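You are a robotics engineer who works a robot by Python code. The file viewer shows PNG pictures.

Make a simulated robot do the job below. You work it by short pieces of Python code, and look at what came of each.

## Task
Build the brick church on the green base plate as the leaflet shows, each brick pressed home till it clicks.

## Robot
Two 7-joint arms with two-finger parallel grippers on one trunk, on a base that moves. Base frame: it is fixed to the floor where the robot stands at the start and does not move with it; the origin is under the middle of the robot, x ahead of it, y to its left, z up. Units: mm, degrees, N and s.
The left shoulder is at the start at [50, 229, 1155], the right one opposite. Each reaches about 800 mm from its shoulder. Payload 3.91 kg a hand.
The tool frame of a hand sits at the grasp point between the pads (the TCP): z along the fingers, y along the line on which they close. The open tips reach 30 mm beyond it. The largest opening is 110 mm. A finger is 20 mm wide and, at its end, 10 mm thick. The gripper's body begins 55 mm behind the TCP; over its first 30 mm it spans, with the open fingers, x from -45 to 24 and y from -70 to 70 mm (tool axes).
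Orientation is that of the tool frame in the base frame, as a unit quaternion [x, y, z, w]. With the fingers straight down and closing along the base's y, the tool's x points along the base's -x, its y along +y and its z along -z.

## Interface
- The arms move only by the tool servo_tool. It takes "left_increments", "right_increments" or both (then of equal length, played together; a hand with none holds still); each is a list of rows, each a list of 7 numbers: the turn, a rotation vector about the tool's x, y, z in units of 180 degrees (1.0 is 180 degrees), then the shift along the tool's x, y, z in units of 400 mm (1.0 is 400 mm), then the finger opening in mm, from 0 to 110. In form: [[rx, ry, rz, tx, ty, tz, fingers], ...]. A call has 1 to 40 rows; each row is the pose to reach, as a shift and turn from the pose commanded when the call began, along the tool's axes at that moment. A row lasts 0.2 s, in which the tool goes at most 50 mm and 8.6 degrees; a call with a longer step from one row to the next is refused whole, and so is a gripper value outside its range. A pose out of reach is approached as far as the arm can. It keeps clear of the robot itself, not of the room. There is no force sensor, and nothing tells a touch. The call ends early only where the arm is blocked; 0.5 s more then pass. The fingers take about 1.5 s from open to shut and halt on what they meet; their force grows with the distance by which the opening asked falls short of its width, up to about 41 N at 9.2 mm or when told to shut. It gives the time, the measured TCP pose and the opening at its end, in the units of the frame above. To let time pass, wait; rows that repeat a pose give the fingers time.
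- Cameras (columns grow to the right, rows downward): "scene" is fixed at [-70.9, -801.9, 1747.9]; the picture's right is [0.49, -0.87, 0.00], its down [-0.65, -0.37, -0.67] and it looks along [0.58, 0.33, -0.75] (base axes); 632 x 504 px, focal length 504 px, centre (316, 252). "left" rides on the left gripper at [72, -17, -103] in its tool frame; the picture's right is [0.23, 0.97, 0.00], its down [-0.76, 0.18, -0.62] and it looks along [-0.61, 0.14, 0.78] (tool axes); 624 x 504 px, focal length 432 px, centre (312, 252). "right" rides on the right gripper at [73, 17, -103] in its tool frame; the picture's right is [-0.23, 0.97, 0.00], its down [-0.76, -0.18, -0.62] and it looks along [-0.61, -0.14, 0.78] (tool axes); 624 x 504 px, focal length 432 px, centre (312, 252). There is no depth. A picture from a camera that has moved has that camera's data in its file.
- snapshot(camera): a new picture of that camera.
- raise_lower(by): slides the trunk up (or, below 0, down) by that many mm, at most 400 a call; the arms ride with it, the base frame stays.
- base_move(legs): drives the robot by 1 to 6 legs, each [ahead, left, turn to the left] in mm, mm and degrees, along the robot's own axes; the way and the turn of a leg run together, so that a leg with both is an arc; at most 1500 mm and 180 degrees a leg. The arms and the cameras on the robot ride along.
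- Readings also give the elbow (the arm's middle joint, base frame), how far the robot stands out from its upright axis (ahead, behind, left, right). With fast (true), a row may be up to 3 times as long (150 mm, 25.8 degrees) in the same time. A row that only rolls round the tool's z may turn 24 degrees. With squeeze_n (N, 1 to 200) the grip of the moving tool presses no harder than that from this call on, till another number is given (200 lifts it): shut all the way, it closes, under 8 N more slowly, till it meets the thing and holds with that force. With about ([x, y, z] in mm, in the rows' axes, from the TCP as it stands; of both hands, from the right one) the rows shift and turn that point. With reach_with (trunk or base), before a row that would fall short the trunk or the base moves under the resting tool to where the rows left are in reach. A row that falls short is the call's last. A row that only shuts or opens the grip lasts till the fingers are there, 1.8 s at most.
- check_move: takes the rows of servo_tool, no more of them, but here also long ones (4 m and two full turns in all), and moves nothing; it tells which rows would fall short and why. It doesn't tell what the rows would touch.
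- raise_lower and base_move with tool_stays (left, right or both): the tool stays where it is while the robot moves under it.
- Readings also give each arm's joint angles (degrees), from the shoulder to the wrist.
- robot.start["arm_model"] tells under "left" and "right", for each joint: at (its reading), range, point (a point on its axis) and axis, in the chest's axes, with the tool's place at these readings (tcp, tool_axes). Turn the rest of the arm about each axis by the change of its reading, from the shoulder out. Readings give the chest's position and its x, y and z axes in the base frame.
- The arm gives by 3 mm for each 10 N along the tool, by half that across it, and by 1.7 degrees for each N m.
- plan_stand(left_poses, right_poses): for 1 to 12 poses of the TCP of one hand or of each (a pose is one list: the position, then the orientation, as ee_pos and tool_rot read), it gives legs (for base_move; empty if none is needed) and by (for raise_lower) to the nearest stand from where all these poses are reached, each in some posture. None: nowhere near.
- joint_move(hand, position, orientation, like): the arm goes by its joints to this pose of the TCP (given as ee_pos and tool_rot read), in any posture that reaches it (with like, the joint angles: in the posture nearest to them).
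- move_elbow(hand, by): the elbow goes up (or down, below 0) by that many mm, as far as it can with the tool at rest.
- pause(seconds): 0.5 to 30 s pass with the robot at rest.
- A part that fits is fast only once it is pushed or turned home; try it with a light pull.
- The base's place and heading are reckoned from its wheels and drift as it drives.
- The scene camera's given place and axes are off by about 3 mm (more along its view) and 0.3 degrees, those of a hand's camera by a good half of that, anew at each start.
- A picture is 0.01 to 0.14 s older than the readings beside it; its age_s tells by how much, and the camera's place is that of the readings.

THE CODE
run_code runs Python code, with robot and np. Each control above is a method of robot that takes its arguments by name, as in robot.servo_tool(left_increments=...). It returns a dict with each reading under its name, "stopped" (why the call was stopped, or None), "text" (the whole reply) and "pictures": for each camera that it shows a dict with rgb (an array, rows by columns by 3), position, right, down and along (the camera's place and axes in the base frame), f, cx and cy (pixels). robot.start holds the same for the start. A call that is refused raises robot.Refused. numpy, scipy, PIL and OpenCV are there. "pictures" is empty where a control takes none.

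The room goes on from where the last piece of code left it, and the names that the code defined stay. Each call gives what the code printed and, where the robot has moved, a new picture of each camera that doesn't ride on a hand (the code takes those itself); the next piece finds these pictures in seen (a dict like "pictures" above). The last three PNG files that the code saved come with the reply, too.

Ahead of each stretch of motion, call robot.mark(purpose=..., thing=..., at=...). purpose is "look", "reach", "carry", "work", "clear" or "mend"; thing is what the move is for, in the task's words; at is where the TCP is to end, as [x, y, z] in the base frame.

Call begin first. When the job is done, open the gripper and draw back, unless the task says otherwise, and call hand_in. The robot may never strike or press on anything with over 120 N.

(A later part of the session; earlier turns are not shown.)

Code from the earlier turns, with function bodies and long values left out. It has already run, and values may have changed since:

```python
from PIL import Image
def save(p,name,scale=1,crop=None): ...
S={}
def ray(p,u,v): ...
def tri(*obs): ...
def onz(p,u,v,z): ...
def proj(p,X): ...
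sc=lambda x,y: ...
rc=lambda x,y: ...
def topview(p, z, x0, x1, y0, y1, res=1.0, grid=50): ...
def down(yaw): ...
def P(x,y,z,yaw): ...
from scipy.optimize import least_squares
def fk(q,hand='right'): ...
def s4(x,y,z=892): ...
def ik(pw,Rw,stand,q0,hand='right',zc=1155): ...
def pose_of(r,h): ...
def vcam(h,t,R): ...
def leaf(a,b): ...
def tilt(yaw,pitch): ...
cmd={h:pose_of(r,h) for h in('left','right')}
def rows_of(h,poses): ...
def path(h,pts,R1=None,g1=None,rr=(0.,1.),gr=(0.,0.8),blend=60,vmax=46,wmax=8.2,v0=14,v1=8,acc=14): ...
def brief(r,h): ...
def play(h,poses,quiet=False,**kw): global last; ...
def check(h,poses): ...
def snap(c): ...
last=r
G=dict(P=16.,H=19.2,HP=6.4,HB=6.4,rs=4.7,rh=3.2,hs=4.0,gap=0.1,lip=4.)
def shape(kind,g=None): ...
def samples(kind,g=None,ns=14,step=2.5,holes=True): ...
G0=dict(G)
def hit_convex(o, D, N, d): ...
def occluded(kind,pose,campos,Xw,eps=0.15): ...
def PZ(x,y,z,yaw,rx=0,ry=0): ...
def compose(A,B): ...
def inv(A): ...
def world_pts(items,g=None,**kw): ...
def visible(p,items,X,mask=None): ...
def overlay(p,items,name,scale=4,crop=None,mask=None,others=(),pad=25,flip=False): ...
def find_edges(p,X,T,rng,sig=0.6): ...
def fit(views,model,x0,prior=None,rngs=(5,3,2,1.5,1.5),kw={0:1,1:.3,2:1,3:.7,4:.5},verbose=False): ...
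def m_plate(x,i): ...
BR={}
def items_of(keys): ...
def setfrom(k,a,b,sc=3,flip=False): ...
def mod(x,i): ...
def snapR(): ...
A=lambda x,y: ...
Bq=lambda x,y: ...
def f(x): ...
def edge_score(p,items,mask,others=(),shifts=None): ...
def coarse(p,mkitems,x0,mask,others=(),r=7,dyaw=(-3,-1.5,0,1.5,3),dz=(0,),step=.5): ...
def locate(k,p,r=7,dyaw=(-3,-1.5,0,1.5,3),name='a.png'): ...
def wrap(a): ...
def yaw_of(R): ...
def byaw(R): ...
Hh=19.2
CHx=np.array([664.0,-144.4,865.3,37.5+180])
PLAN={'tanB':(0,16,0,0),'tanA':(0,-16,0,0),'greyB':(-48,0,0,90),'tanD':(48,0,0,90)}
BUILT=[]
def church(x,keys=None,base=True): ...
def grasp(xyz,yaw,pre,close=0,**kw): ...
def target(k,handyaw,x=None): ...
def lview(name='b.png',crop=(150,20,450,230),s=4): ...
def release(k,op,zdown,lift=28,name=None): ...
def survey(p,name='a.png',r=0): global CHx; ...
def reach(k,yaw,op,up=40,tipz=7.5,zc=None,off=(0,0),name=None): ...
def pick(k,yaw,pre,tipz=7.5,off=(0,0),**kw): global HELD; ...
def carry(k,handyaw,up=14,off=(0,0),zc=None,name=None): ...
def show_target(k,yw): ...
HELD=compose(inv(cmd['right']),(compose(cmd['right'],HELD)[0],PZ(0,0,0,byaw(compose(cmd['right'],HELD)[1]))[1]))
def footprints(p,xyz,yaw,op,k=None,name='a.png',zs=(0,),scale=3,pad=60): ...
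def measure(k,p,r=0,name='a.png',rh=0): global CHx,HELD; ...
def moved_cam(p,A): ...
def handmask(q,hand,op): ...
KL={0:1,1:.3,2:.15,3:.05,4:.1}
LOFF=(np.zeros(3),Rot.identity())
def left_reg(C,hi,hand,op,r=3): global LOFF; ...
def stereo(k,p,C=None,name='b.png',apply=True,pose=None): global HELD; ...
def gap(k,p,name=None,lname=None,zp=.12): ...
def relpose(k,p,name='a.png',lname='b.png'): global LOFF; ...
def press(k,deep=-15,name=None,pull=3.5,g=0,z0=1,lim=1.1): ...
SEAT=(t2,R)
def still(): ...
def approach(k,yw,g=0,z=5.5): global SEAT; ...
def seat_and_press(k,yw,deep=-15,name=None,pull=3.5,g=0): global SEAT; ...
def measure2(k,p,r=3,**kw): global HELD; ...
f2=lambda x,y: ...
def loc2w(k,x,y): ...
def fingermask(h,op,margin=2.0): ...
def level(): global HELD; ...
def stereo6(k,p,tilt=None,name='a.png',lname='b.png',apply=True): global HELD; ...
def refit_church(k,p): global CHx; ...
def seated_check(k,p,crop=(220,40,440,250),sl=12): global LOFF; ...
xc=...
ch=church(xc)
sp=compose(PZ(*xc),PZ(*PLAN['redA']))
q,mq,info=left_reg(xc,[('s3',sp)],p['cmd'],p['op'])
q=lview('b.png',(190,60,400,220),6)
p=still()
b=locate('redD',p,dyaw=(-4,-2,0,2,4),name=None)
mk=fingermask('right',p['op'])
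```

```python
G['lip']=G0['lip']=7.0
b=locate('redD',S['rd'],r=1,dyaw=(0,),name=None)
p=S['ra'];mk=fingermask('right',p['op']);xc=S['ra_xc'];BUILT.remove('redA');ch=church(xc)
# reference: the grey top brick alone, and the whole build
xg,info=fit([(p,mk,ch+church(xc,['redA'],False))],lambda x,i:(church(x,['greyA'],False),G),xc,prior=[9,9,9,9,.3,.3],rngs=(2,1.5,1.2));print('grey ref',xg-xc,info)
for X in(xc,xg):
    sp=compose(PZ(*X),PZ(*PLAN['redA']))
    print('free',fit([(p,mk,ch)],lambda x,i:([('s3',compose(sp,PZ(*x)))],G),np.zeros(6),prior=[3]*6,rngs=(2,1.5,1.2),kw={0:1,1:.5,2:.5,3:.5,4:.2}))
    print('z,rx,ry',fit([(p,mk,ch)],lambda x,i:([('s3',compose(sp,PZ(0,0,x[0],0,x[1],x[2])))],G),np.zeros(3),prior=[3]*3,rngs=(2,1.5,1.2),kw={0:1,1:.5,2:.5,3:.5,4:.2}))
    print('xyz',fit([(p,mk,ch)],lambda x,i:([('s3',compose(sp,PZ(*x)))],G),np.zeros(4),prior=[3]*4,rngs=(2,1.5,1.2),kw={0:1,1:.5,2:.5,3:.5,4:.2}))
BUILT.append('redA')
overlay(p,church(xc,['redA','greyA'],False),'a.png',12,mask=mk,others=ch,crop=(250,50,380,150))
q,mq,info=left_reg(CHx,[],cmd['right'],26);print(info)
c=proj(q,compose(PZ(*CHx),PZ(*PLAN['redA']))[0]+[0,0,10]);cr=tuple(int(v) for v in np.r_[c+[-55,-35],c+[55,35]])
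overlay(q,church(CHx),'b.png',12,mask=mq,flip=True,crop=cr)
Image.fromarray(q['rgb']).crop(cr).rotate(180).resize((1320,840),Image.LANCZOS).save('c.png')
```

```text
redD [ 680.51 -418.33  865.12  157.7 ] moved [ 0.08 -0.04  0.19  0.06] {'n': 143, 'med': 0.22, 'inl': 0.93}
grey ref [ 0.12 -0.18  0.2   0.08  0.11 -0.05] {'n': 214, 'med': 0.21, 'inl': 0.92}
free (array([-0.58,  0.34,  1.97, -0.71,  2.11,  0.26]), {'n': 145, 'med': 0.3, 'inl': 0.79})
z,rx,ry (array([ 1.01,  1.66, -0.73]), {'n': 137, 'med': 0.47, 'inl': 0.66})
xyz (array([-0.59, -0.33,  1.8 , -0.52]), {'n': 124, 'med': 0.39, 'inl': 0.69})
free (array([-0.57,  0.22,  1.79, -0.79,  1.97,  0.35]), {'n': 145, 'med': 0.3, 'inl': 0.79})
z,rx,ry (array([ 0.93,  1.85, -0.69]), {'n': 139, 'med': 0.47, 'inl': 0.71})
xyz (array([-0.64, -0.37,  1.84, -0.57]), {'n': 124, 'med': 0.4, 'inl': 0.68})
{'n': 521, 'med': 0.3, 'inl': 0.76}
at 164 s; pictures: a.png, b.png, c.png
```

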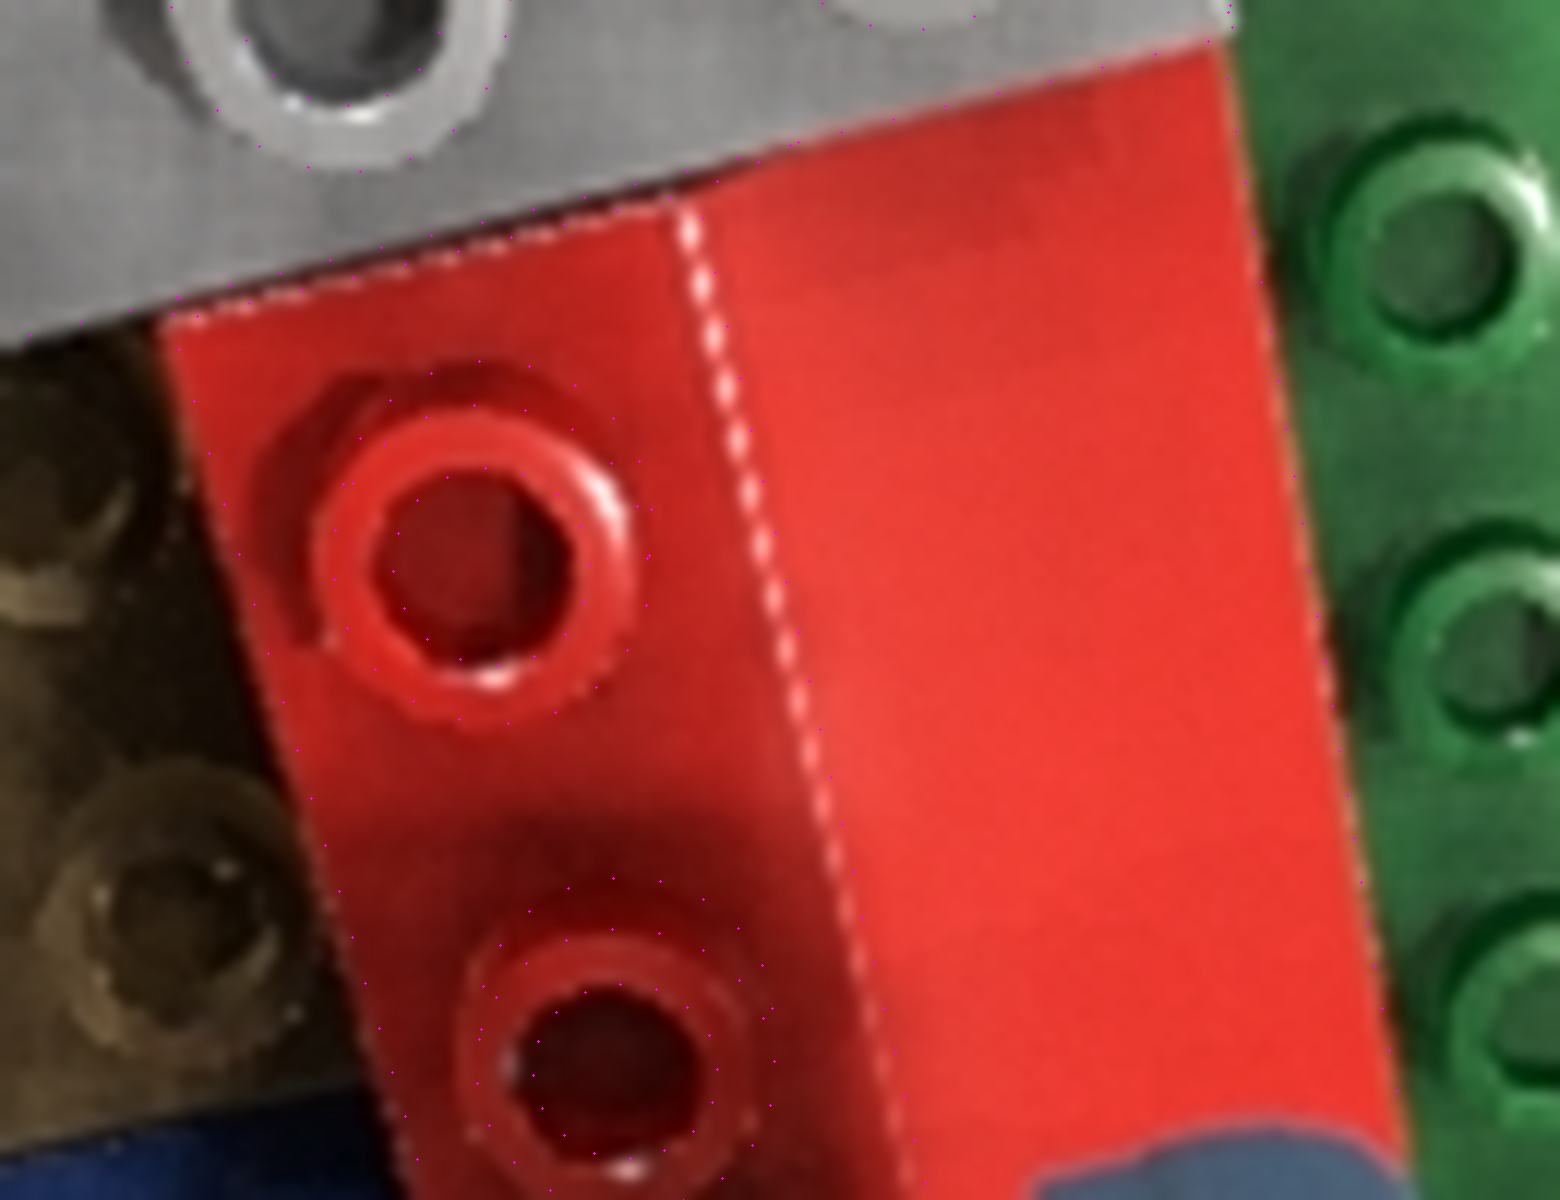

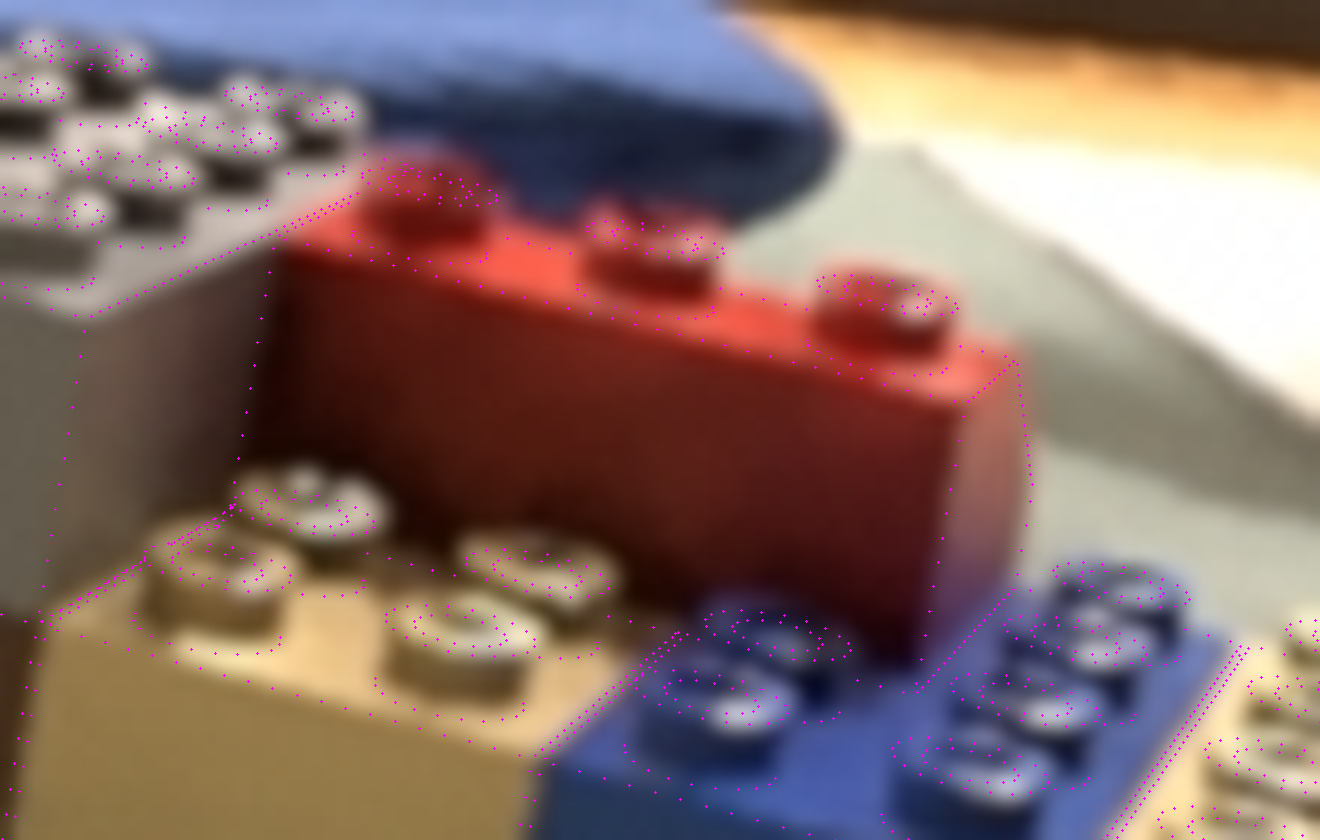

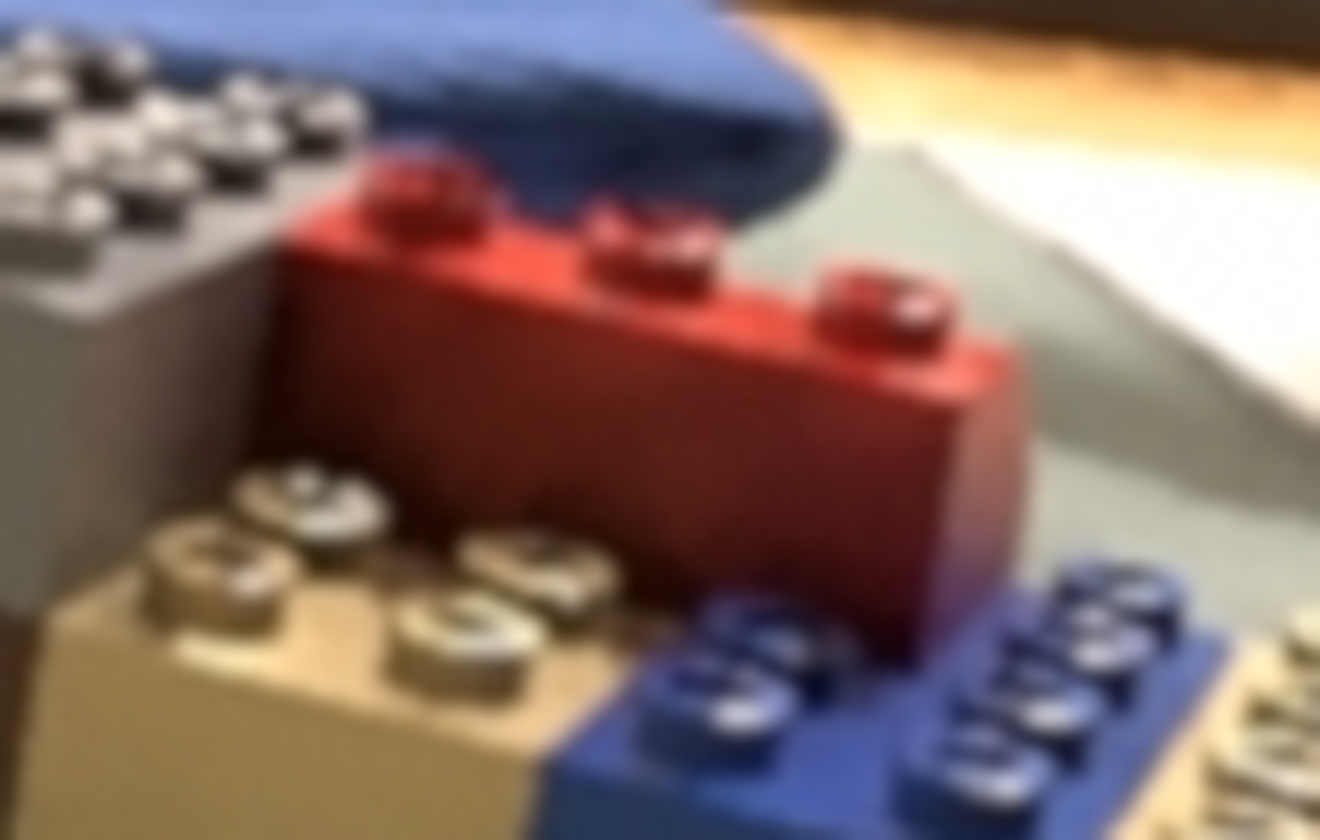

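```python
def pick_studs(k,yaw,sx,sq=14):
    global HELD
    b=BR[k][1];o=loc2w(k,sx,-8);xyz=np.array([b[0]+o[0],b[1]+o[1],b[2]+19.7+30]);p0=cmd['right'][0]
    pl=path('right',[np.r_[xyz[:2],xyz[2]+.55*(p0[2]-xyz[2])],xyz],down(yaw),14.5,rr=(0,.45),gr=(0,.5),blend=10,vmax=14,v0=9,v1=4)
    play('right',pl+[(pl[-1][0],pl[-1][1],0)]*2,squeeze_n=sq)
    HELD=compose(inv(cmd['right']),PZ(*b))
pick_studs('redD',b[3]-360,8)
p=still();S['rd_g']=p;mk=fingermask('right',p['op']);hp=compose(cmd['right'],HELD)
KS={0:1,1:.5,2:.5,3:.5,4:.2}
print('at grasp',fit([(p,mk,[])],lambda x,i:([('s3',compose(hp,PZ(*x)))],G),np.zeros(6),prior=[3,3,1,3,3,3],rngs=(3,2,1.5,1.2),kw=KS))
carry('redD',-142,off=(3,0),name='second red slope (step 6)')
p=still();S['rd_h']=p;mk=fingermask('right',p['op']);hp=compose(cmd['right'],HELD)
print('at hover',fit([(p,mk,[])],lambda x,i:([('s3',compose(hp,PZ(*x)))],G),np.zeros(6),prior=[3,3,1,3,3,3],rngs=(3,2,1.5,1.2),kw=KS))
H0=HELD;measure('redD',p,r=4,rh=2,name='c.png');HELD=H0
stereo6('redD',p,apply=False,tilt=True)
```

```text
t=165.8 right pos [ 675.6 -408.7  915.6] -cmd [-0.54 -0.81  0.78] rot [ 0.11 -0.02 -0.07] open 9.0 q [78.1, 48.0, -80.0, 84.8, -97.9, 90.4, 68.2] chest z 1148.1 stopped=None
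at grasp (array([ 0.52,  0.02, -0.63,  0.21,  0.19, -0.14]), {'n': 105, 'med': 0.19, 'inl': 0.9})
t=168.5 right pos [ 629.6 -181.2  965.8] -cmd [-2.37  1.16 -0.96] rot [ 0.07  0.15 -0.13] open 9.0 q [85.3, 17.6, -81.6, 78.5, -95.7, 95.9, 32.0] chest z 1150.0 stopped=None
at hover (array([-0.17,  0.18,  0.29, -0.34,  0.23,  0.51]), {'n': 110, 'med': 0.29, 'inl': 0.8})
held change [-0.07  0.13  0.61 -0.34] free tilt [0.1  0.71] {'n': 113, 'med': 0.24, 'inl': 0.86}
church [ 667.98 -144.47  865.47  218.03] change [ 0.78  0.15  0.82 -0.02] tilt [0.1  0.25] {'n': 537, 'med': 0.26, 'inl': 0.79}
6dof [ 0.05  0.16  0.36 -0.18  0.26 -0.06] {'n': 186, 'med': 0.33, 'inl': 0.73} 
4dof [ 0.03  0.14  0.33 -0.22] {'n': 186, 'med': 0.35, 'inl': 0.75} 
mono [-0.09  0.13  0.69 -0.38] {'n': 109, 'med': 0.25, 'inl': 0.82}
at 168 s; pictures: scene, c.png, a.png, b.png
```

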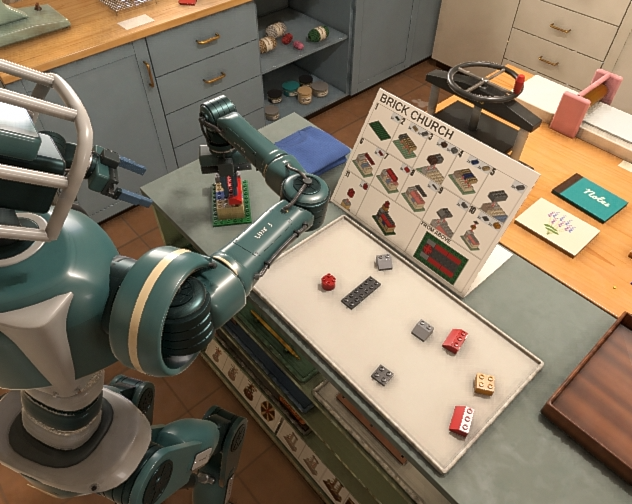

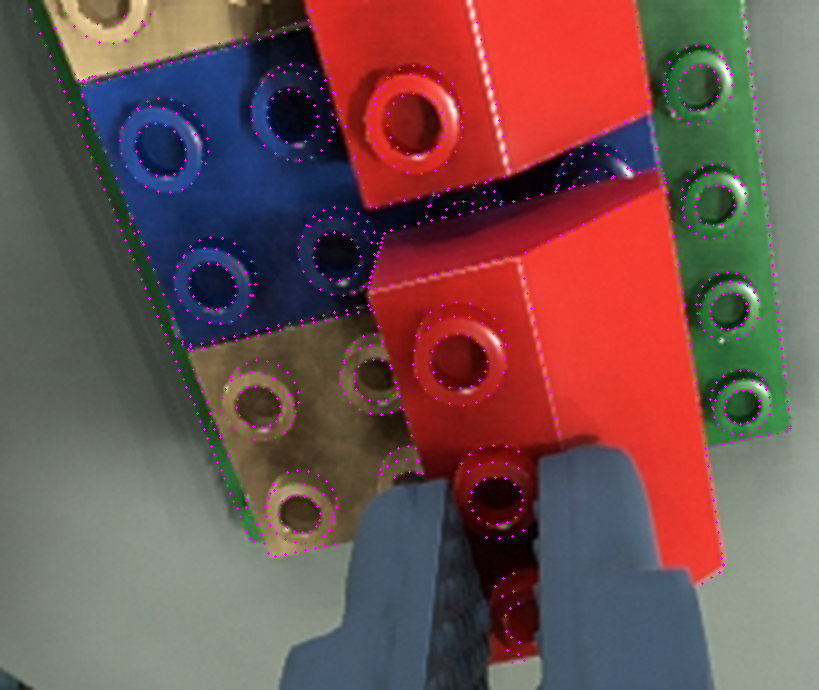

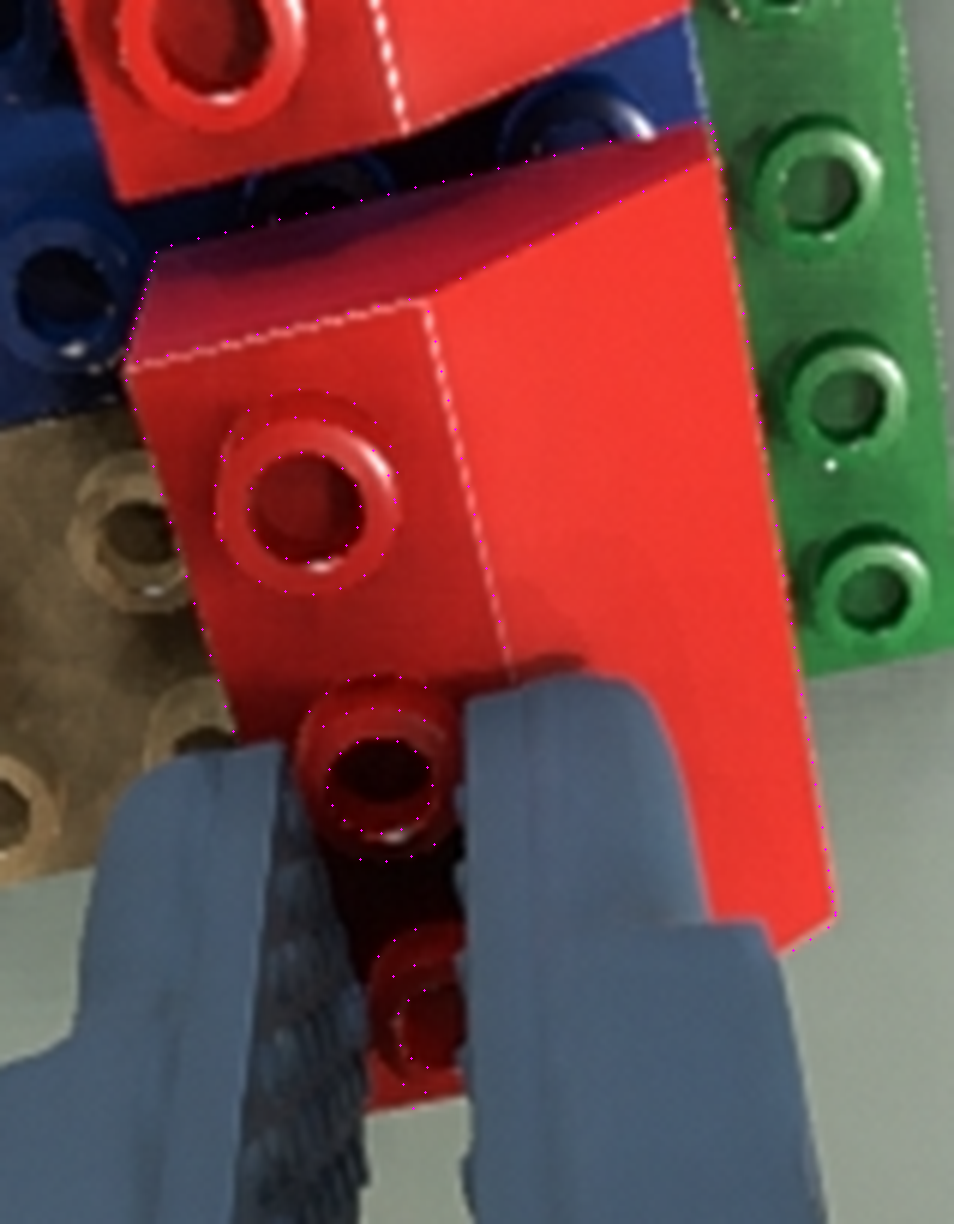

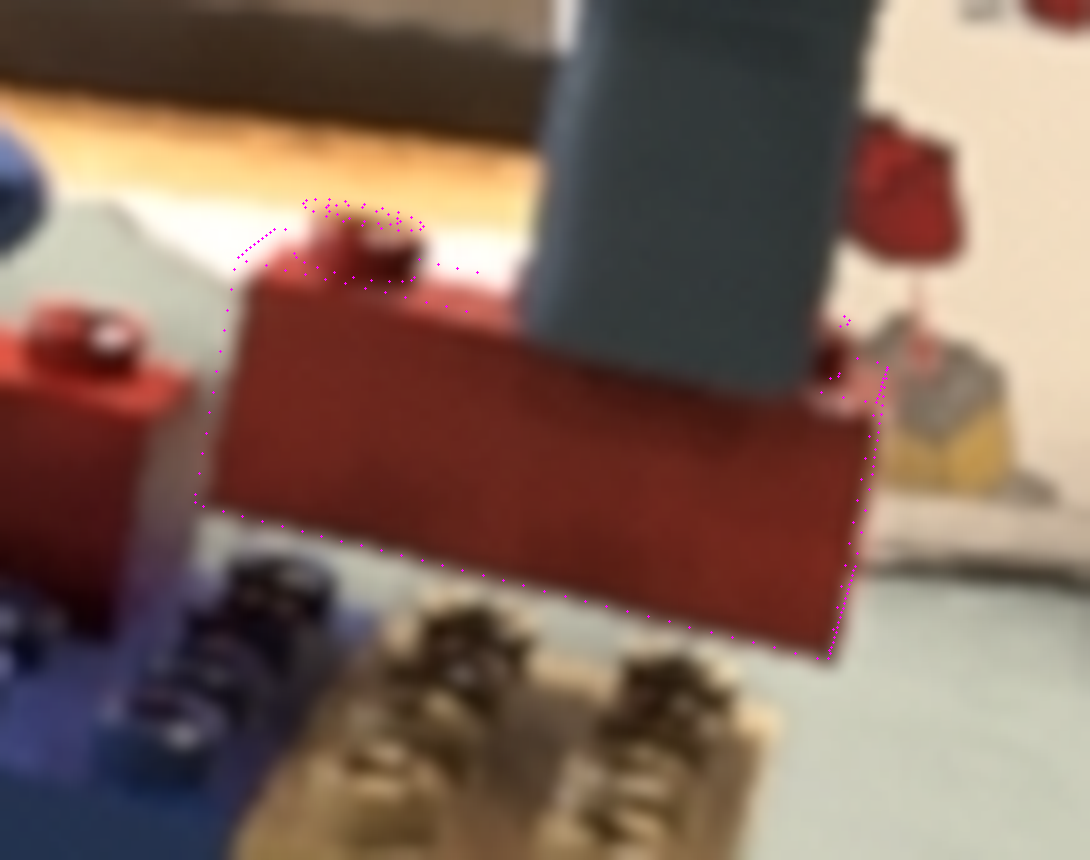

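```python
PLAN['redA']=(-8,16,2*Hh+.6,-.5,1.8,0)
HELD=compose(H0,PZ(.18,.12,.05,-.15))
refit_church('redD',p);show_target('redD',-142)
ok=seat_and_press('redD',-142,deep=-17,name='second red slope',pull=2.5);p=snapR();xc,q,mq=seated_check('redD',p)
sp=compose(PZ(*xc),PZ(*PLAN['redD']))
print(fit([(p,fingermask('right',p['op']),church(xc))],lambda x,i:([('s3',compose(sp,PZ(0,0,x[0],x[1],x[2],x[3])))],G),np.zeros(4),prior=[3]*4,rngs=(2,1.5,1.2),kw=KS))
```

```text
church again [ 0.14 -0.1   0.18 -0.06] {'n': 550, 'med': 0.27, 'inl': 0.81}
to go [  3.3    2.12 -13.05] [0.   0.   0.07]
church again [-0.71 -0.16 -0.28  0.24] {'n': 586, 'med': 0.28, 'inl': 0.83}
t=171.3 right pos [ 635.4 -179.8  952.8] -cmd [ 0.69  0.73 16.38] rot [ 0.37 -0.36 -0.08] open 9.0 q [84.0, 17.1, -82.3, 77.1, -97.0, 94.1, 30.6] chest z 1150.5 stopped=None
gap XYZ [-0.57  0.09  0.54] yaw 0.43 tilt [ 0.54 -0.37] | slip [-0.09  0.13  0.02] | church shift [ -0.62  -0.44 -17.78  -0.07  -0.16  -0.44] 0.64 0.84
t=172.3 right pos [ 634.2 -179.9  955.6] -cmd [-0.51  0.63 -0.32] rot [ 0.03  0.25 -0.08] open 9.0 q [84.4, 17.1, -82.3, 77.2, -96.4, 94.8, 30.8] chest z 1149.3 stopped=None
gap XYZ [-0.34  0.1   0.4 ] yaw -0.10 tilt [ 0.36 -0.47] | slip [0.04 0.11 0.01] | church shift [-0.4  -0.26  2.03 -0.05 -0.13 -0.17] 0.74 0.82
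(array([ 0.18, -0.29,  0.48, -0.14]), {'n': 89, 'med': 0.34, 'inl': 0.67})
at 172 s; pictures: scene, a.png, b.png
```

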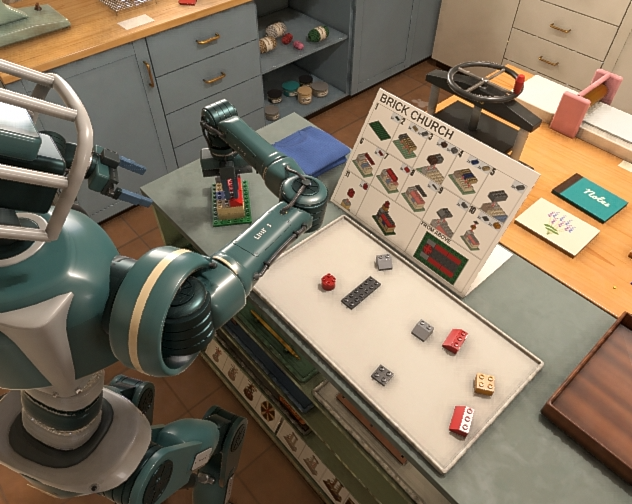

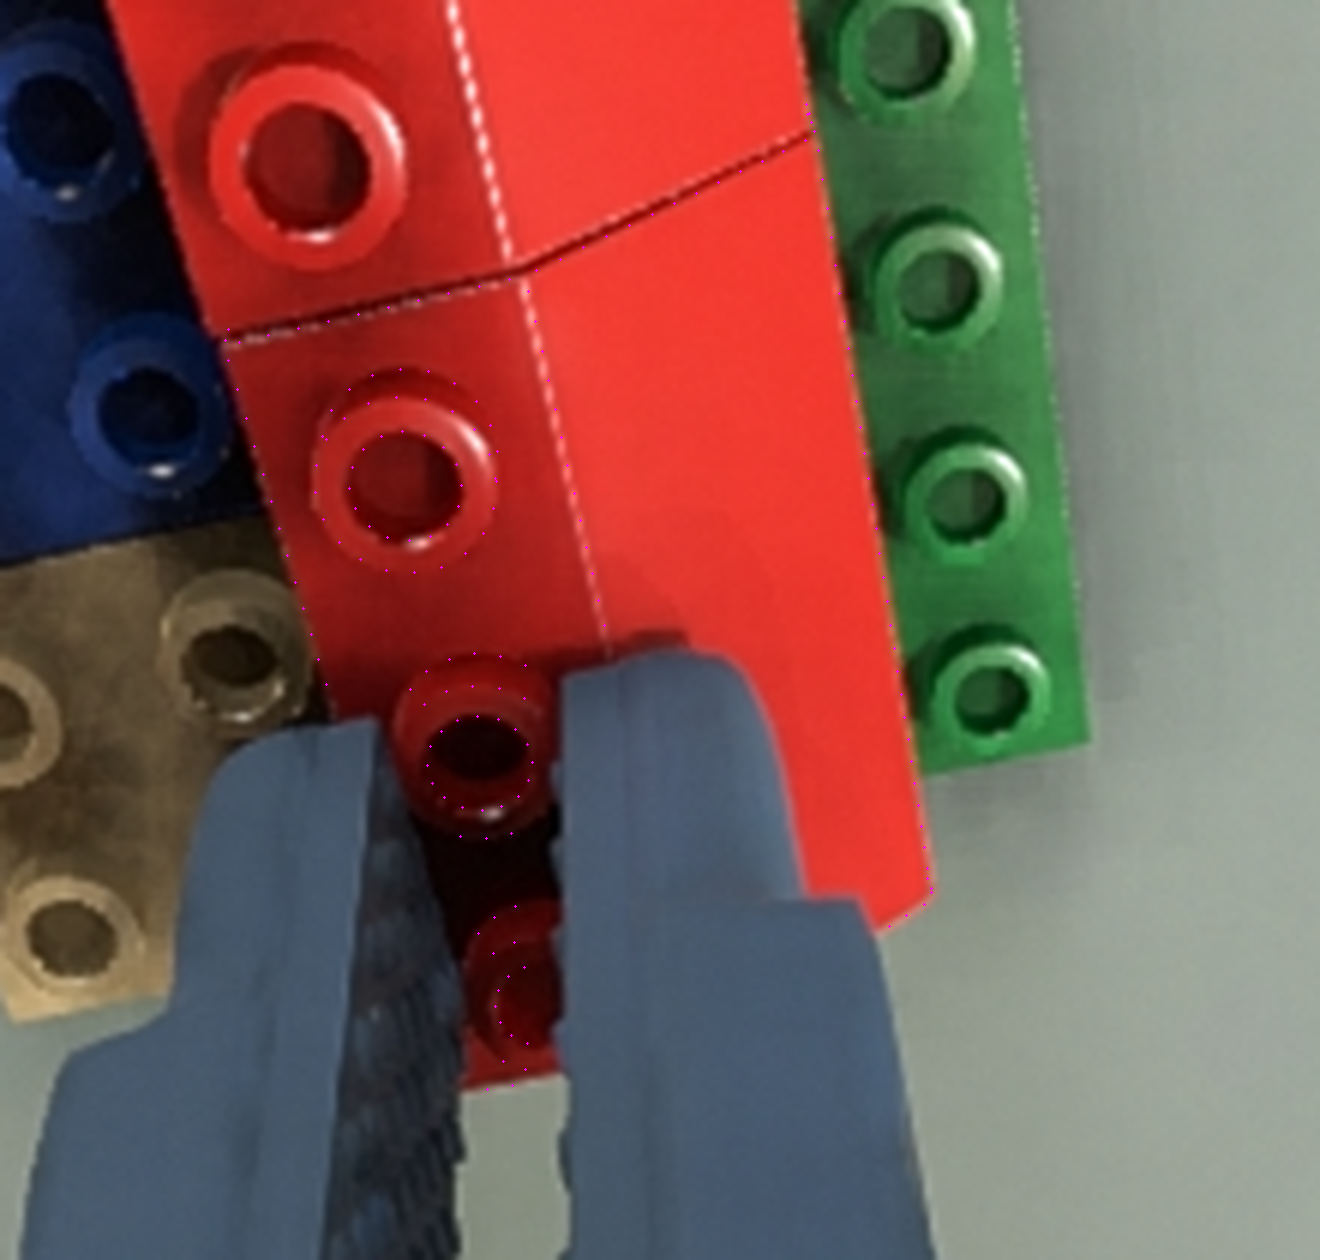

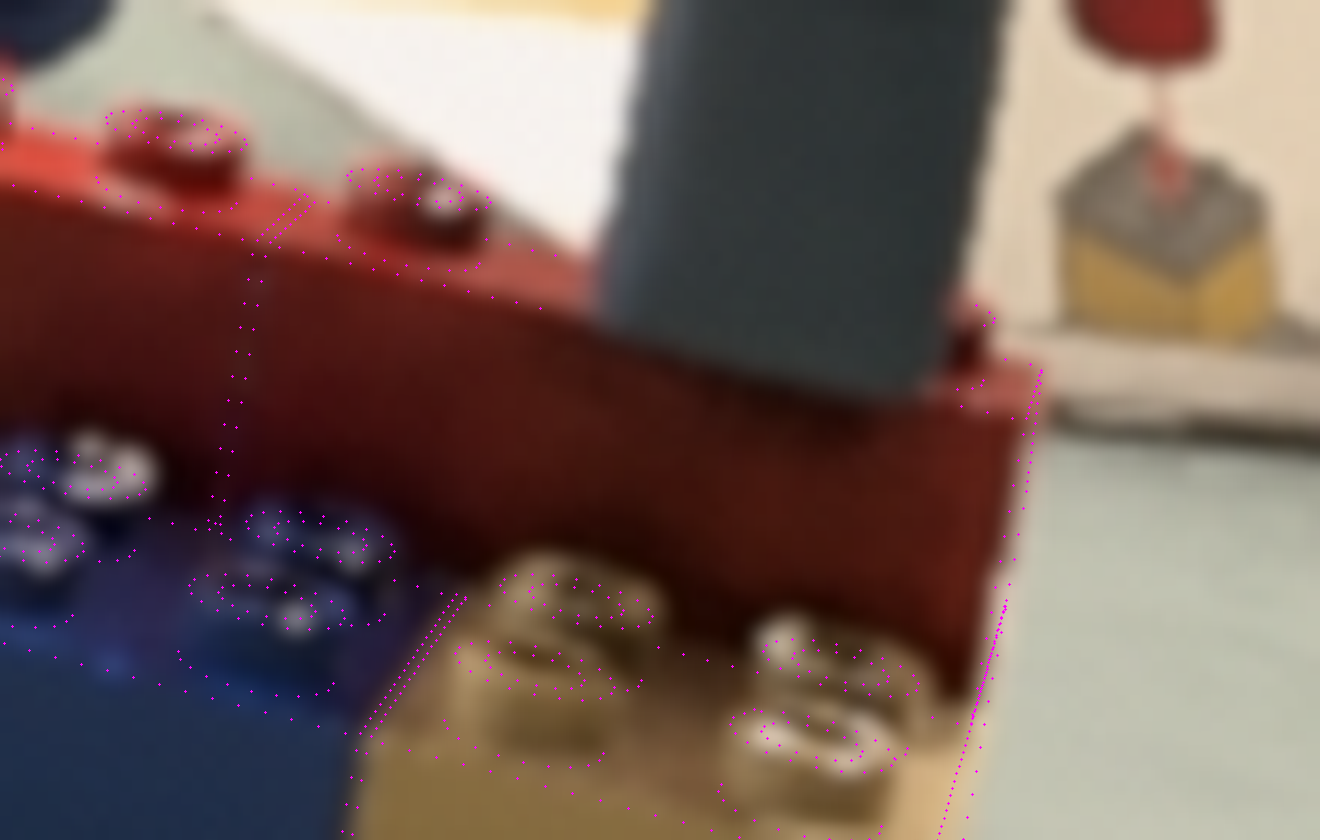

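```python
def stud_top(k,lx=0,ly=-6.5):
    """TCP for closed tips touching the stud tops of seated piece k"""
    T=compose(PZ(*CHx),PZ(*PLAN[k][:4]));return T[0]+T[1].apply([lx,ly,shape(BR[k][0])['h']+G['hs']+30])
def check_built(k,p,name='a.png',crop=None,scale=6):
    mk=fingermask('right',p['op']);oth=[j for j in BUILT if j!=k];me=church(CHx,[k],False)
    x0=coarse(p,lambda x:church(x,oth),CHx,mk,me,r=2,dyaw=(-.5,0,.5),dz=(-1,0,1))
    xc,i1=fit([(p,mk,church(x0,[k],False))],lambda x,i:(church(x,oth),G),np.r_[x0,0,0],prior=[9,9,9,9,1,1],rngs=(3,2,1.5,1.2))
    ch=church(xc,oth);sp=compose(PZ(*xc),PZ(*PLAN[k][:4]));kind=BR[k][0];m=lambda x:[(kind,compose(sp,PZ(0,0,x[0],x[1],x[2],x[3])))]
    z0=coarse(p,lambda x:[(kind,compose(sp,PZ(*x)))],np.zeros(4),mk,ch,r=0,dyaw=(0,),dz=np.arange(-.5,4.6,.25))[2]
    x,i2=fit([(p,mk,ch)],lambda x,i:(m(x),G),[z0,0,0,0],prior=[3]*4,rngs=(2,1.5,1.2),kw=KS)
    print(k,'right: z,yaw,rx,ry',x,i2,'ref',i1)
    global LOFF
    L0=LOFF;LOFF=compose(PZ(*xc),inv(PZ(*CHx)));q,mq,info=left_reg(xc,[],p['cmd'],p['op']);LOFF=L0
    xl,i3=fit([(q,mq,ch)],lambda x,i:(m([x[0],0,0,0]),G),[z0],rngs=(2,1.5,1.2),kw=KL);print('   left: z',xl,i3)
    if name: overlay(p,[(kind,sp)],name,scale,mask=mk,others=ch,crop=crop,pad=40)
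    return x
release('redD',17,0.5,lift=11,name='second red slope (step 6)') if False else None
t,R=SEAT
robot.mark(purpose='clear',thing='second red slope (step 6)',at=[float(v) for v in t+[0,0,10]])
play('right',[(t+[0,0,.5],R,0),(t+[0,0,.5],R,17),(t+[0,0,5],R,17),(t+[0,0,10],R,17)]);BUILT.append('redD')
g=stud_top('redA')
robot.mark(purpose='mend',thing='first red slope: press fully home',at=[float(v) for v in g])
play('right',path('right',[g+[0,0,6]],R,0,gr=(0,.5),vmax=22,v0=10,v1=6),squeeze_n=200)
p=still();survey(p,None,r=1.5);g=stud_top('redA');print(g-cmd['right'][0],last['right_opening'])
play('right',[(g+[0,0,z],R,0) for z in(3,0,-4,-8,-12,-15,-17)])
play('right',[(g+[0,0,z],R,o) for z,o in((-7,0),(2,0),(12,10),(22,26))])
p=still();PLAN['redA']=(-8,16,2*Hh,0);x=check_built('redA',p);q=lview('b.png',(190,60,400,220),6)
```

```text
t=173.5 right pos [ 633.9 -179.9  963.8] -cmd [-0.81  0.63  0.38] rot [ 0.03  0.25 -0.08] open 16.8 q [85.1, 17.0, -81.8, 77.1, -95.9, 95.6, 30.8] chest z 1149.5 stopped=None
t=174.8 right pos [ 677.8 -147.3  964. ] -cmd [-1.82 -0.09  0.43] rot [-0.11  0.32  0.06] open 0.1 q [86.7, 6.2, -82.4, 56.1, -96.6, 94.3, 20.7] chest z 1149.5 stopped=None
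church [ 667.55 -144.88  865.25  218.27] change [ 0.14 -0.15 -0.12  0.06] {'n': 871, 'med': 0.41, 'inl': 0.72}
[ 0.14 -0.14 -6.12] 0.1
t=176.5 right pos [ 679.8 -146.2  959.1] -cmd [ 0.04  1.14 18.65] rot [ 0.4  -0.47 -0.08] open 0.1 q [86.0, 6.3, -82.7, 56.2, -97.3, 93.0, 20.7] chest z 1149.1 stopped=None
t=178.1 right pos [ 679.8 -147.4  979.9] -cmd [ 0.04 -0.06  0.45] rot [ 0.15 -0.07  0.06] open 25.9 q [88.2, 6.2, -81.9, 56.2, -95.9, 95.5, 20.9] chest z 1149.8 stopped=None
redA right: z,yaw,rx,ry [ 1.26 -0.51  1.48 -0.89] {'n': 136, 'med': 0.43, 'inl': 0.67} ref {'n': 891, 'med': 0.24, 'inl': 0.84}
   left: z [-0.03] {'n': 41, 'med': 0.26, 'inl': 0.76}
at 178 s; pictures: scene, a.png, b.png
```

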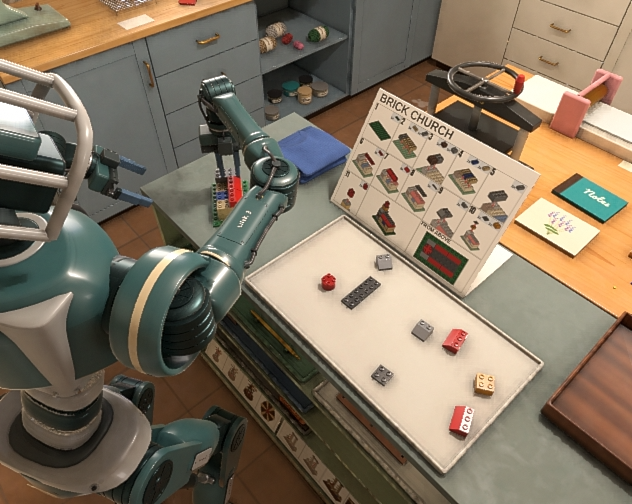

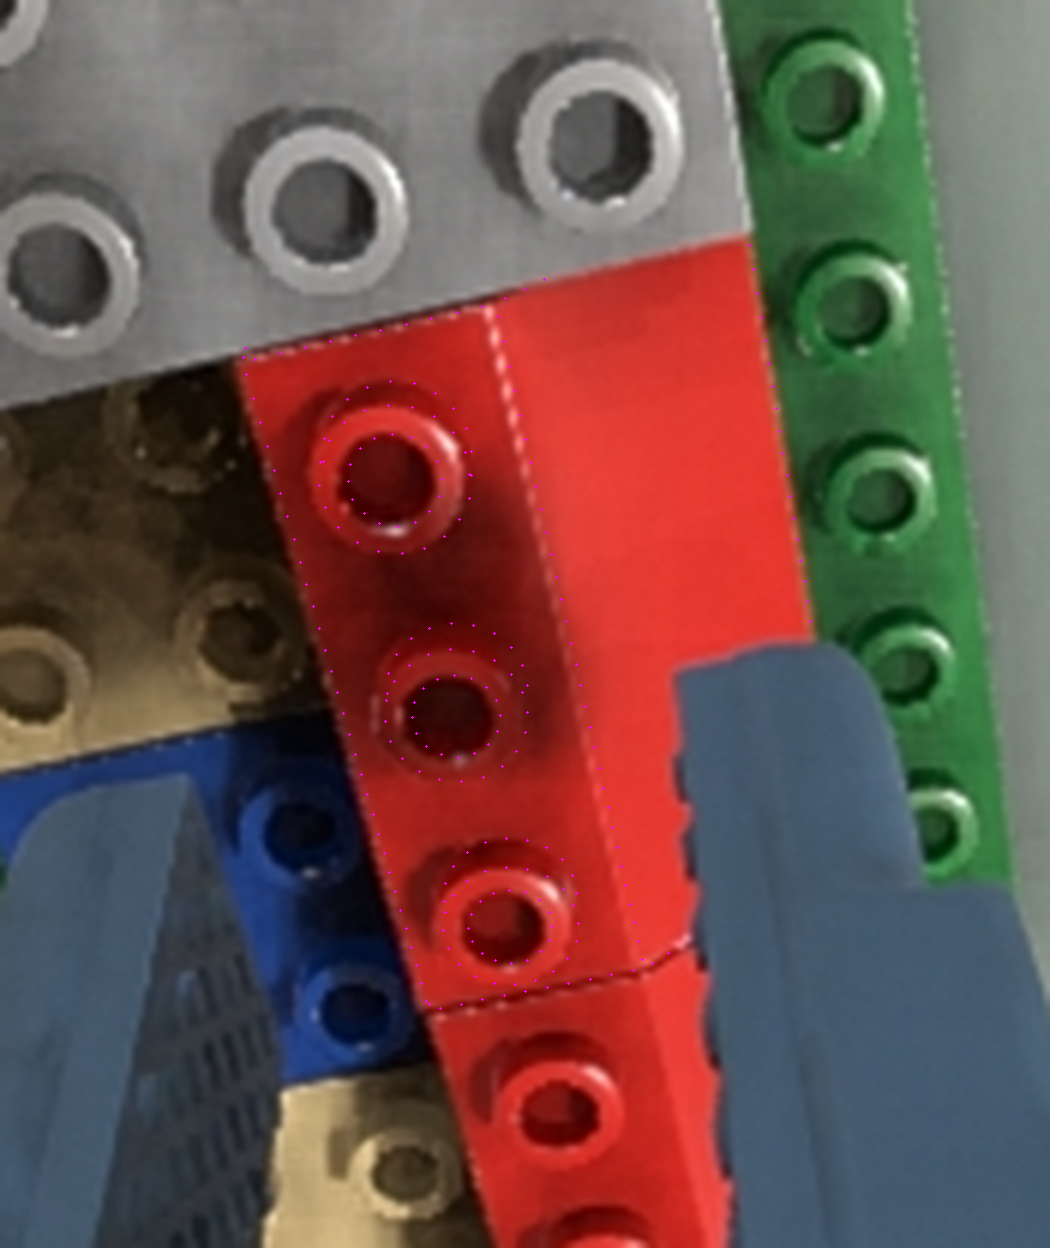

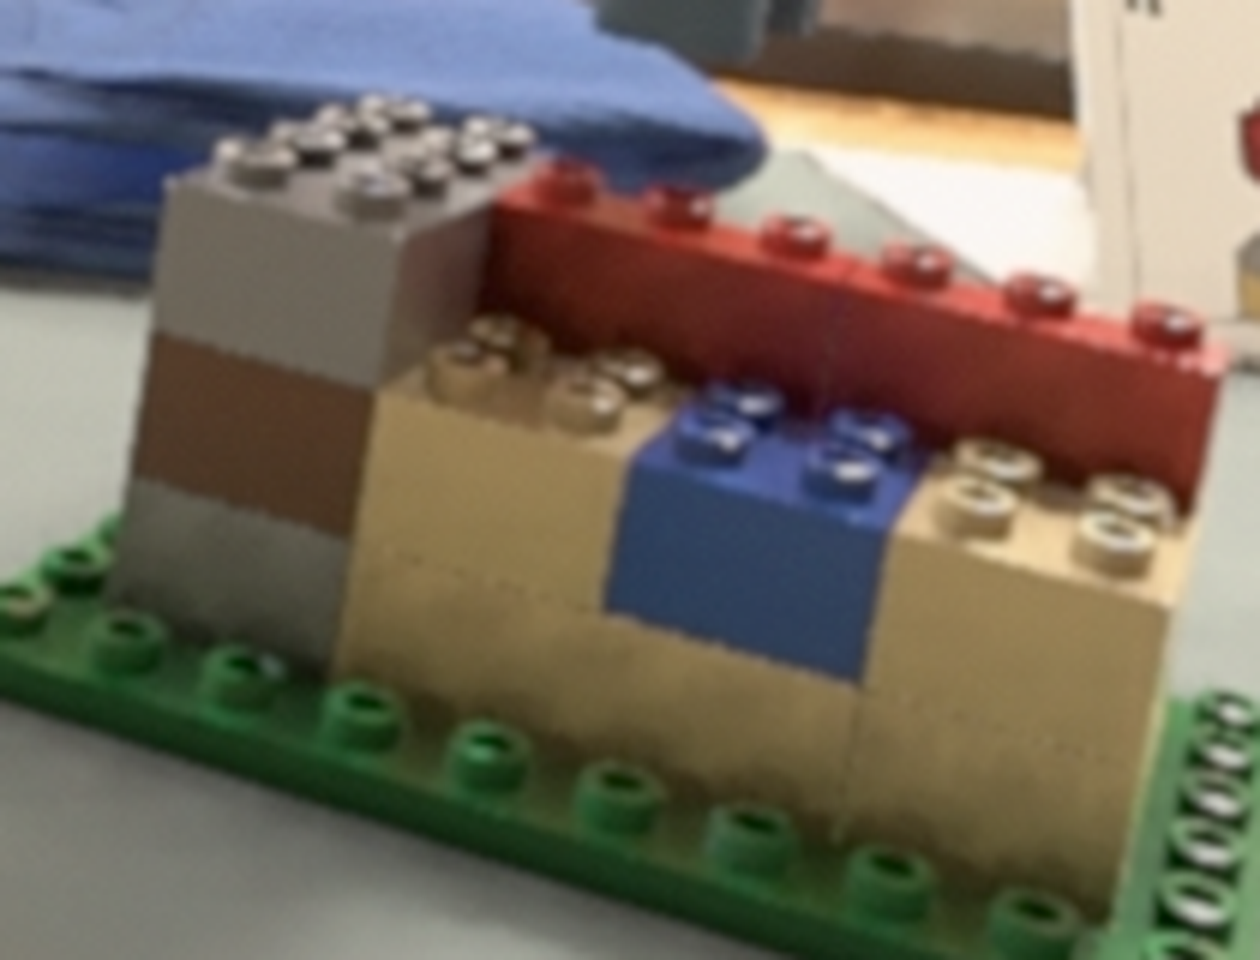

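```python
def stud_offsets(p,keys,X=None):
    mk=fingermask('right',p['op']);X=CHx if X is None else X;C=PZ(*X);ch=church(X);out=[]
    th=np.linspace(0,2*np.pi,40,endpoint=False)
    for k in keys:
        T=PZ(*PLAN[k][:4]);s=shape(BR[k][0])
        for c in s['studs']:
            cl=T[0]+T[1].apply([c[0],c[1],s['h']+G['hs']]);d=np.zeros(2);ok=True
            for rng in(3,2,1.2):
                P_=[];
                Xl=np.c_[cl[0]+d[0]+G['rh']*np.cos(th),cl[1]+d[1]+G['rh']*np.sin(th),0*th+cl[2]];Xw=C[1].apply(Xl)+C[0];Tw=C[1].apply(np.c_[-np.sin(th),np.cos(th),0*th])
                if visible(p,ch,Xw+[0,0,.3],mk).mean()<.95: ok=False;break
                e,n,w=find_edges(p,Xw,Tw,rng)
                f=lambda z:np.sqrt(w)*((proj(p,C[1].apply(Xl+np.r_[z[:2],0]+z[2]*np.c_[np.cos(th),np.sin(th),0*th]))+C[0])-e)*n).sum(1)
                z=least_squares(f,np.zeros(3),loss='soft_l1',f_scale=.3).x;d+=z[:2]
            if ok:
                cam=C[1].inv().apply(p['position']-C[0]);r=(cl-cam);out.append((k,cl,d,r[:2]/-r[2]))
                print(k,cl[:2],'offset',d,'ray slope',r[:2]/-r[2])
    return out
survey(p,None);S['ra2']=p
o=stud_offsets(p,['greyA','redA','redD','tanC','blue'])
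```

```text
Traceback (most recent call last):
  File "code70", line 14
    f=lambda z:np.sqrt(w)*((proj(p,C[1].apply(Xl+np.r_[z[:2],0]+z[2]*np.c_[np.cos(th),np.sin(th),0*th]))+C[0])-e)*n).sum(1)
                                                                                                                   ^
SyntaxError: unmatched ')'
at 178 s; pictures: none, as the robot has not moved
```

```python
def stud_offsets(p,keys,X=None):
    mk=fingermask('right',p['op']);X=CHx if X is None else X;C=PZ(*X);ch=church(X);out=[]
    th=np.linspace(0,2*np.pi,40,endpoint=False);U=np.c_[np.cos(th),np.sin(th),0*th]
    for k in keys:
        T=PZ(*PLAN[k][:4]);s=shape(BR[k][0])
        for c in s['studs']:
            cl=T[0]+T[1].apply([c[0],c[1],s['h']+G['hs']]);d=np.zeros(2);ok=True
            for rng in(3,2,1.2):
                Xl=cl+np.r_[d,0]+G['rh']*U;Xw=C[1].apply(Xl)+C[0];Tw=C[1].apply(np.c_[-np.sin(th),np.cos(th),0*th])
                if visible(p,ch,Xw+[0,0,.3],mk).mean()<.95: ok=False;break
                e,n,w=find_edges(p,Xw,Tw,rng)
                def f(z):
                    W=C[1].apply(Xl+np.r_[z[:2],0]+z[2]*U)+C[0]
                    return np.sqrt(w)*((proj(p,W)-e)*n).sum(1)
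                z=least_squares(f,np.zeros(3),loss='soft_l1',f_scale=.3).x;d=d+z[:2]
            if ok:
                cam=C[1].inv().apply(p['position']-C[0]);r=(cl-cam);out.append((k,cl,d,r[:2]/-r[2]))
                print(k,cl[:2],'offset',d,'ray slope',r[:2]/-r[2])
    return out
survey(p,None);S['ra2']=p
o=stud_offsets(p,['greyA','redA','redD','tanC','blue'])
print('before the second press');BUILT.remove('redD');o=stud_offsets(S['ra'],['greyA','redA'],S['ra_xc']);BUILT.append('redD')
```

```text
church [ 667.13 -145.44  865.12  218.18] change [-0.42 -0.56 -0.14 -0.1 ] {'n': 998, 'med': 0.28, 'inl': 0.8}
greyA [-40. -24.] offset [0.04 0.01] ray slope [ 0.26 -0.34]
greyA [-56. -24.] offset [ 0.06 -0.  ] ray slope [ 0.16 -0.34]
greyA [-40.  -8.] offset [0.02 0.02] ray slope [ 0.26 -0.23]
greyA [-56.  -8.] offset [ 0.04 -0.  ] ray slope [ 0.16 -0.23]
greyA [-40.   8.] offset [0.01 0.03] ray slope [ 0.26 -0.13]
greyA [-56.   8.] offset [-0.   -0.02] ray slope [ 0.16 -0.13]
greyA [-40.  24.] offset [-0.05  0.05] ray slope [ 0.26 -0.03]
redA [-24.   8.] offset [-0.15 -0.44] ray slope [ 0.37 -0.13]
redA [-8.  8.] offset [-0.03 -0.44] ray slope [ 0.47 -0.13]
redA [8. 8.] offset [-0.01 -0.55] ray slope [ 0.57 -0.13]
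redD [24.  8.] offset [-0.03  0.06] ray slope [ 0.68 -0.13]
redD [40.  8.] offset [-0.    0.16] ray slope [ 0.78 -0.13]
redD [56.  8.] offset [0.08 0.17] ray slope [ 0.89 -0.13]
tanC [ -8. -24.] offset [-0.13 -0.03] ray slope [ 0.42 -0.3 ]
tanC [-24. -24.] offset [ 0.12 -0.04] ray slope [ 0.33 -0.3 ]
tanC [-8. -8.] offset [0.26 0.02] ray slope [ 0.42 -0.21]
tanC [-24.  -8.] offset [-0.05  0.33] ray slope [ 0.33 -0.21]
blue [24. -8.] offset [ 0.   -0.04] ray slope [ 0.6  -0.21]
blue [ 8. -8.] offset [-0.02 -0.02] ray slope [ 0.51 -0.21]
before the second press
greyA [-40. -24.] offset [0.02 0.02] ray slope [ 0.22 -0.33]
greyA [-56. -24.] offset [ 0.02 -0.06] ray slope [ 0.11 -0.33]
greyA [-40.  -8.] offset [-0.02 -0.03] ray slope [ 0.22 -0.23]
greyA [-40.   8.] offset [-0.02 -0.04] ray slope [ 0.22 -0.12]
greyA [-40.  24.] offset [-0.03 -0.05] ray slope [ 0.22 -0.02]
redA [-24.   8.] offset [-0.13 -0.56] ray slope [ 0.32 -0.12]
redA [-8.  8.] offset [ 0.01 -0.58] ray slope [ 0.43 -0.12]
redA [8. 8.] offset [-0.02 -0.53] ray slope [ 0.53 -0.12]
at 178 s; pictures: none, as the robot has not moved
```

```python
T=compose(PZ(*CHx),PZ(*PLAN['redA']));R=cmd['right'][1]
g=T[0]+T[1].apply([0,-6.5,19.2-6.5*12.2/15.7+30]);print(g-cmd['right'][0])
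robot.mark(purpose='mend',thing='first red slope: press its low side home',at=[float(v) for v in g])
play('right',[(g+[0,0,z],R,26) for z in(20,10,3,0,-4,-8,-12)])
p1=snapR();lview('b.png',(190,60,400,220),6)
play('right',[(g+[0,0,z],R,26) for z in(-5,3,16,31)])
p=still();survey(p,None,r=2);o=stud_offsets(p,['greyA','redA','redD']);save(p1,'a.png',4,(200,40,460,280))
```

```text
[ -0.47  -0.62 -31.79]
t=179.7 right pos [ 679.9 -148.6  946.3] -cmd [ 0.61 -0.64 10.63] rot [-0.1  -0.76  0.06] open 26.1 q [85.2, 6.4, -83.5, 56.4, -97.9, 92.0, 20.9] chest z 1150.3 stopped=None
t=181.1 right pos [ 678.8 -146.   979. ] -cmd [-0.49  1.96  0.33] rot [ 0.04 -0.11  0.06] open 26.0 q [88.2, 6.3, -82.1, 56.3, -95.8, 95.4, 20.9] chest z 1151.1 stopped=None
church [ 666.27 -145.54  864.68  218.2 ] change [-0.86 -0.11 -0.44  0.02] {'n': 1019, 'med': 0.25, 'inl': 0.84}
greyA [-40. -24.] offset [ 0.08 -0.  ] ray slope [ 0.26 -0.34]
greyA [-56. -24.] offset [ 0.1  -0.01] ray slope [ 0.16 -0.34]
greyA [-40.  -8.] offset [0.01 0.06] ray slope [ 0.26 -0.24]
greyA [-56.  -8.] offset [0.07 0.01] ray slope [ 0.16 -0.24]
greyA [-40.   8.] offset [-0.01  0.01] ray slope [ 0.26 -0.13]
greyA [-56.   8.] offset [-0.02 -0.06] ray slope [ 0.16 -0.13]
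greyA [-40.  24.] offset [-0.04  0.  ] ray slope [ 0.26 -0.03]
redA [-24.   8.] offset [-0.14  0.21] ray slope [ 0.37 -0.13]
redA [-8.  8.] offset [-0.03  0.12] ray slope [ 0.47 -0.13]
redA [8. 8.] offset [-0.02  0.14] ray slope [ 0.58 -0.13]
redD [24.  8.] offset [-0.   -0.02] ray slope [ 0.68 -0.13]
redD [40.  8.] offset [0.   0.07] ray slope [ 0.78 -0.13]
redD [56.  8.] offset [-0.01  0.2 ] ray slope [ 0.89 -0.13]
at 181 s; pictures: scene, b.png, a.png
```

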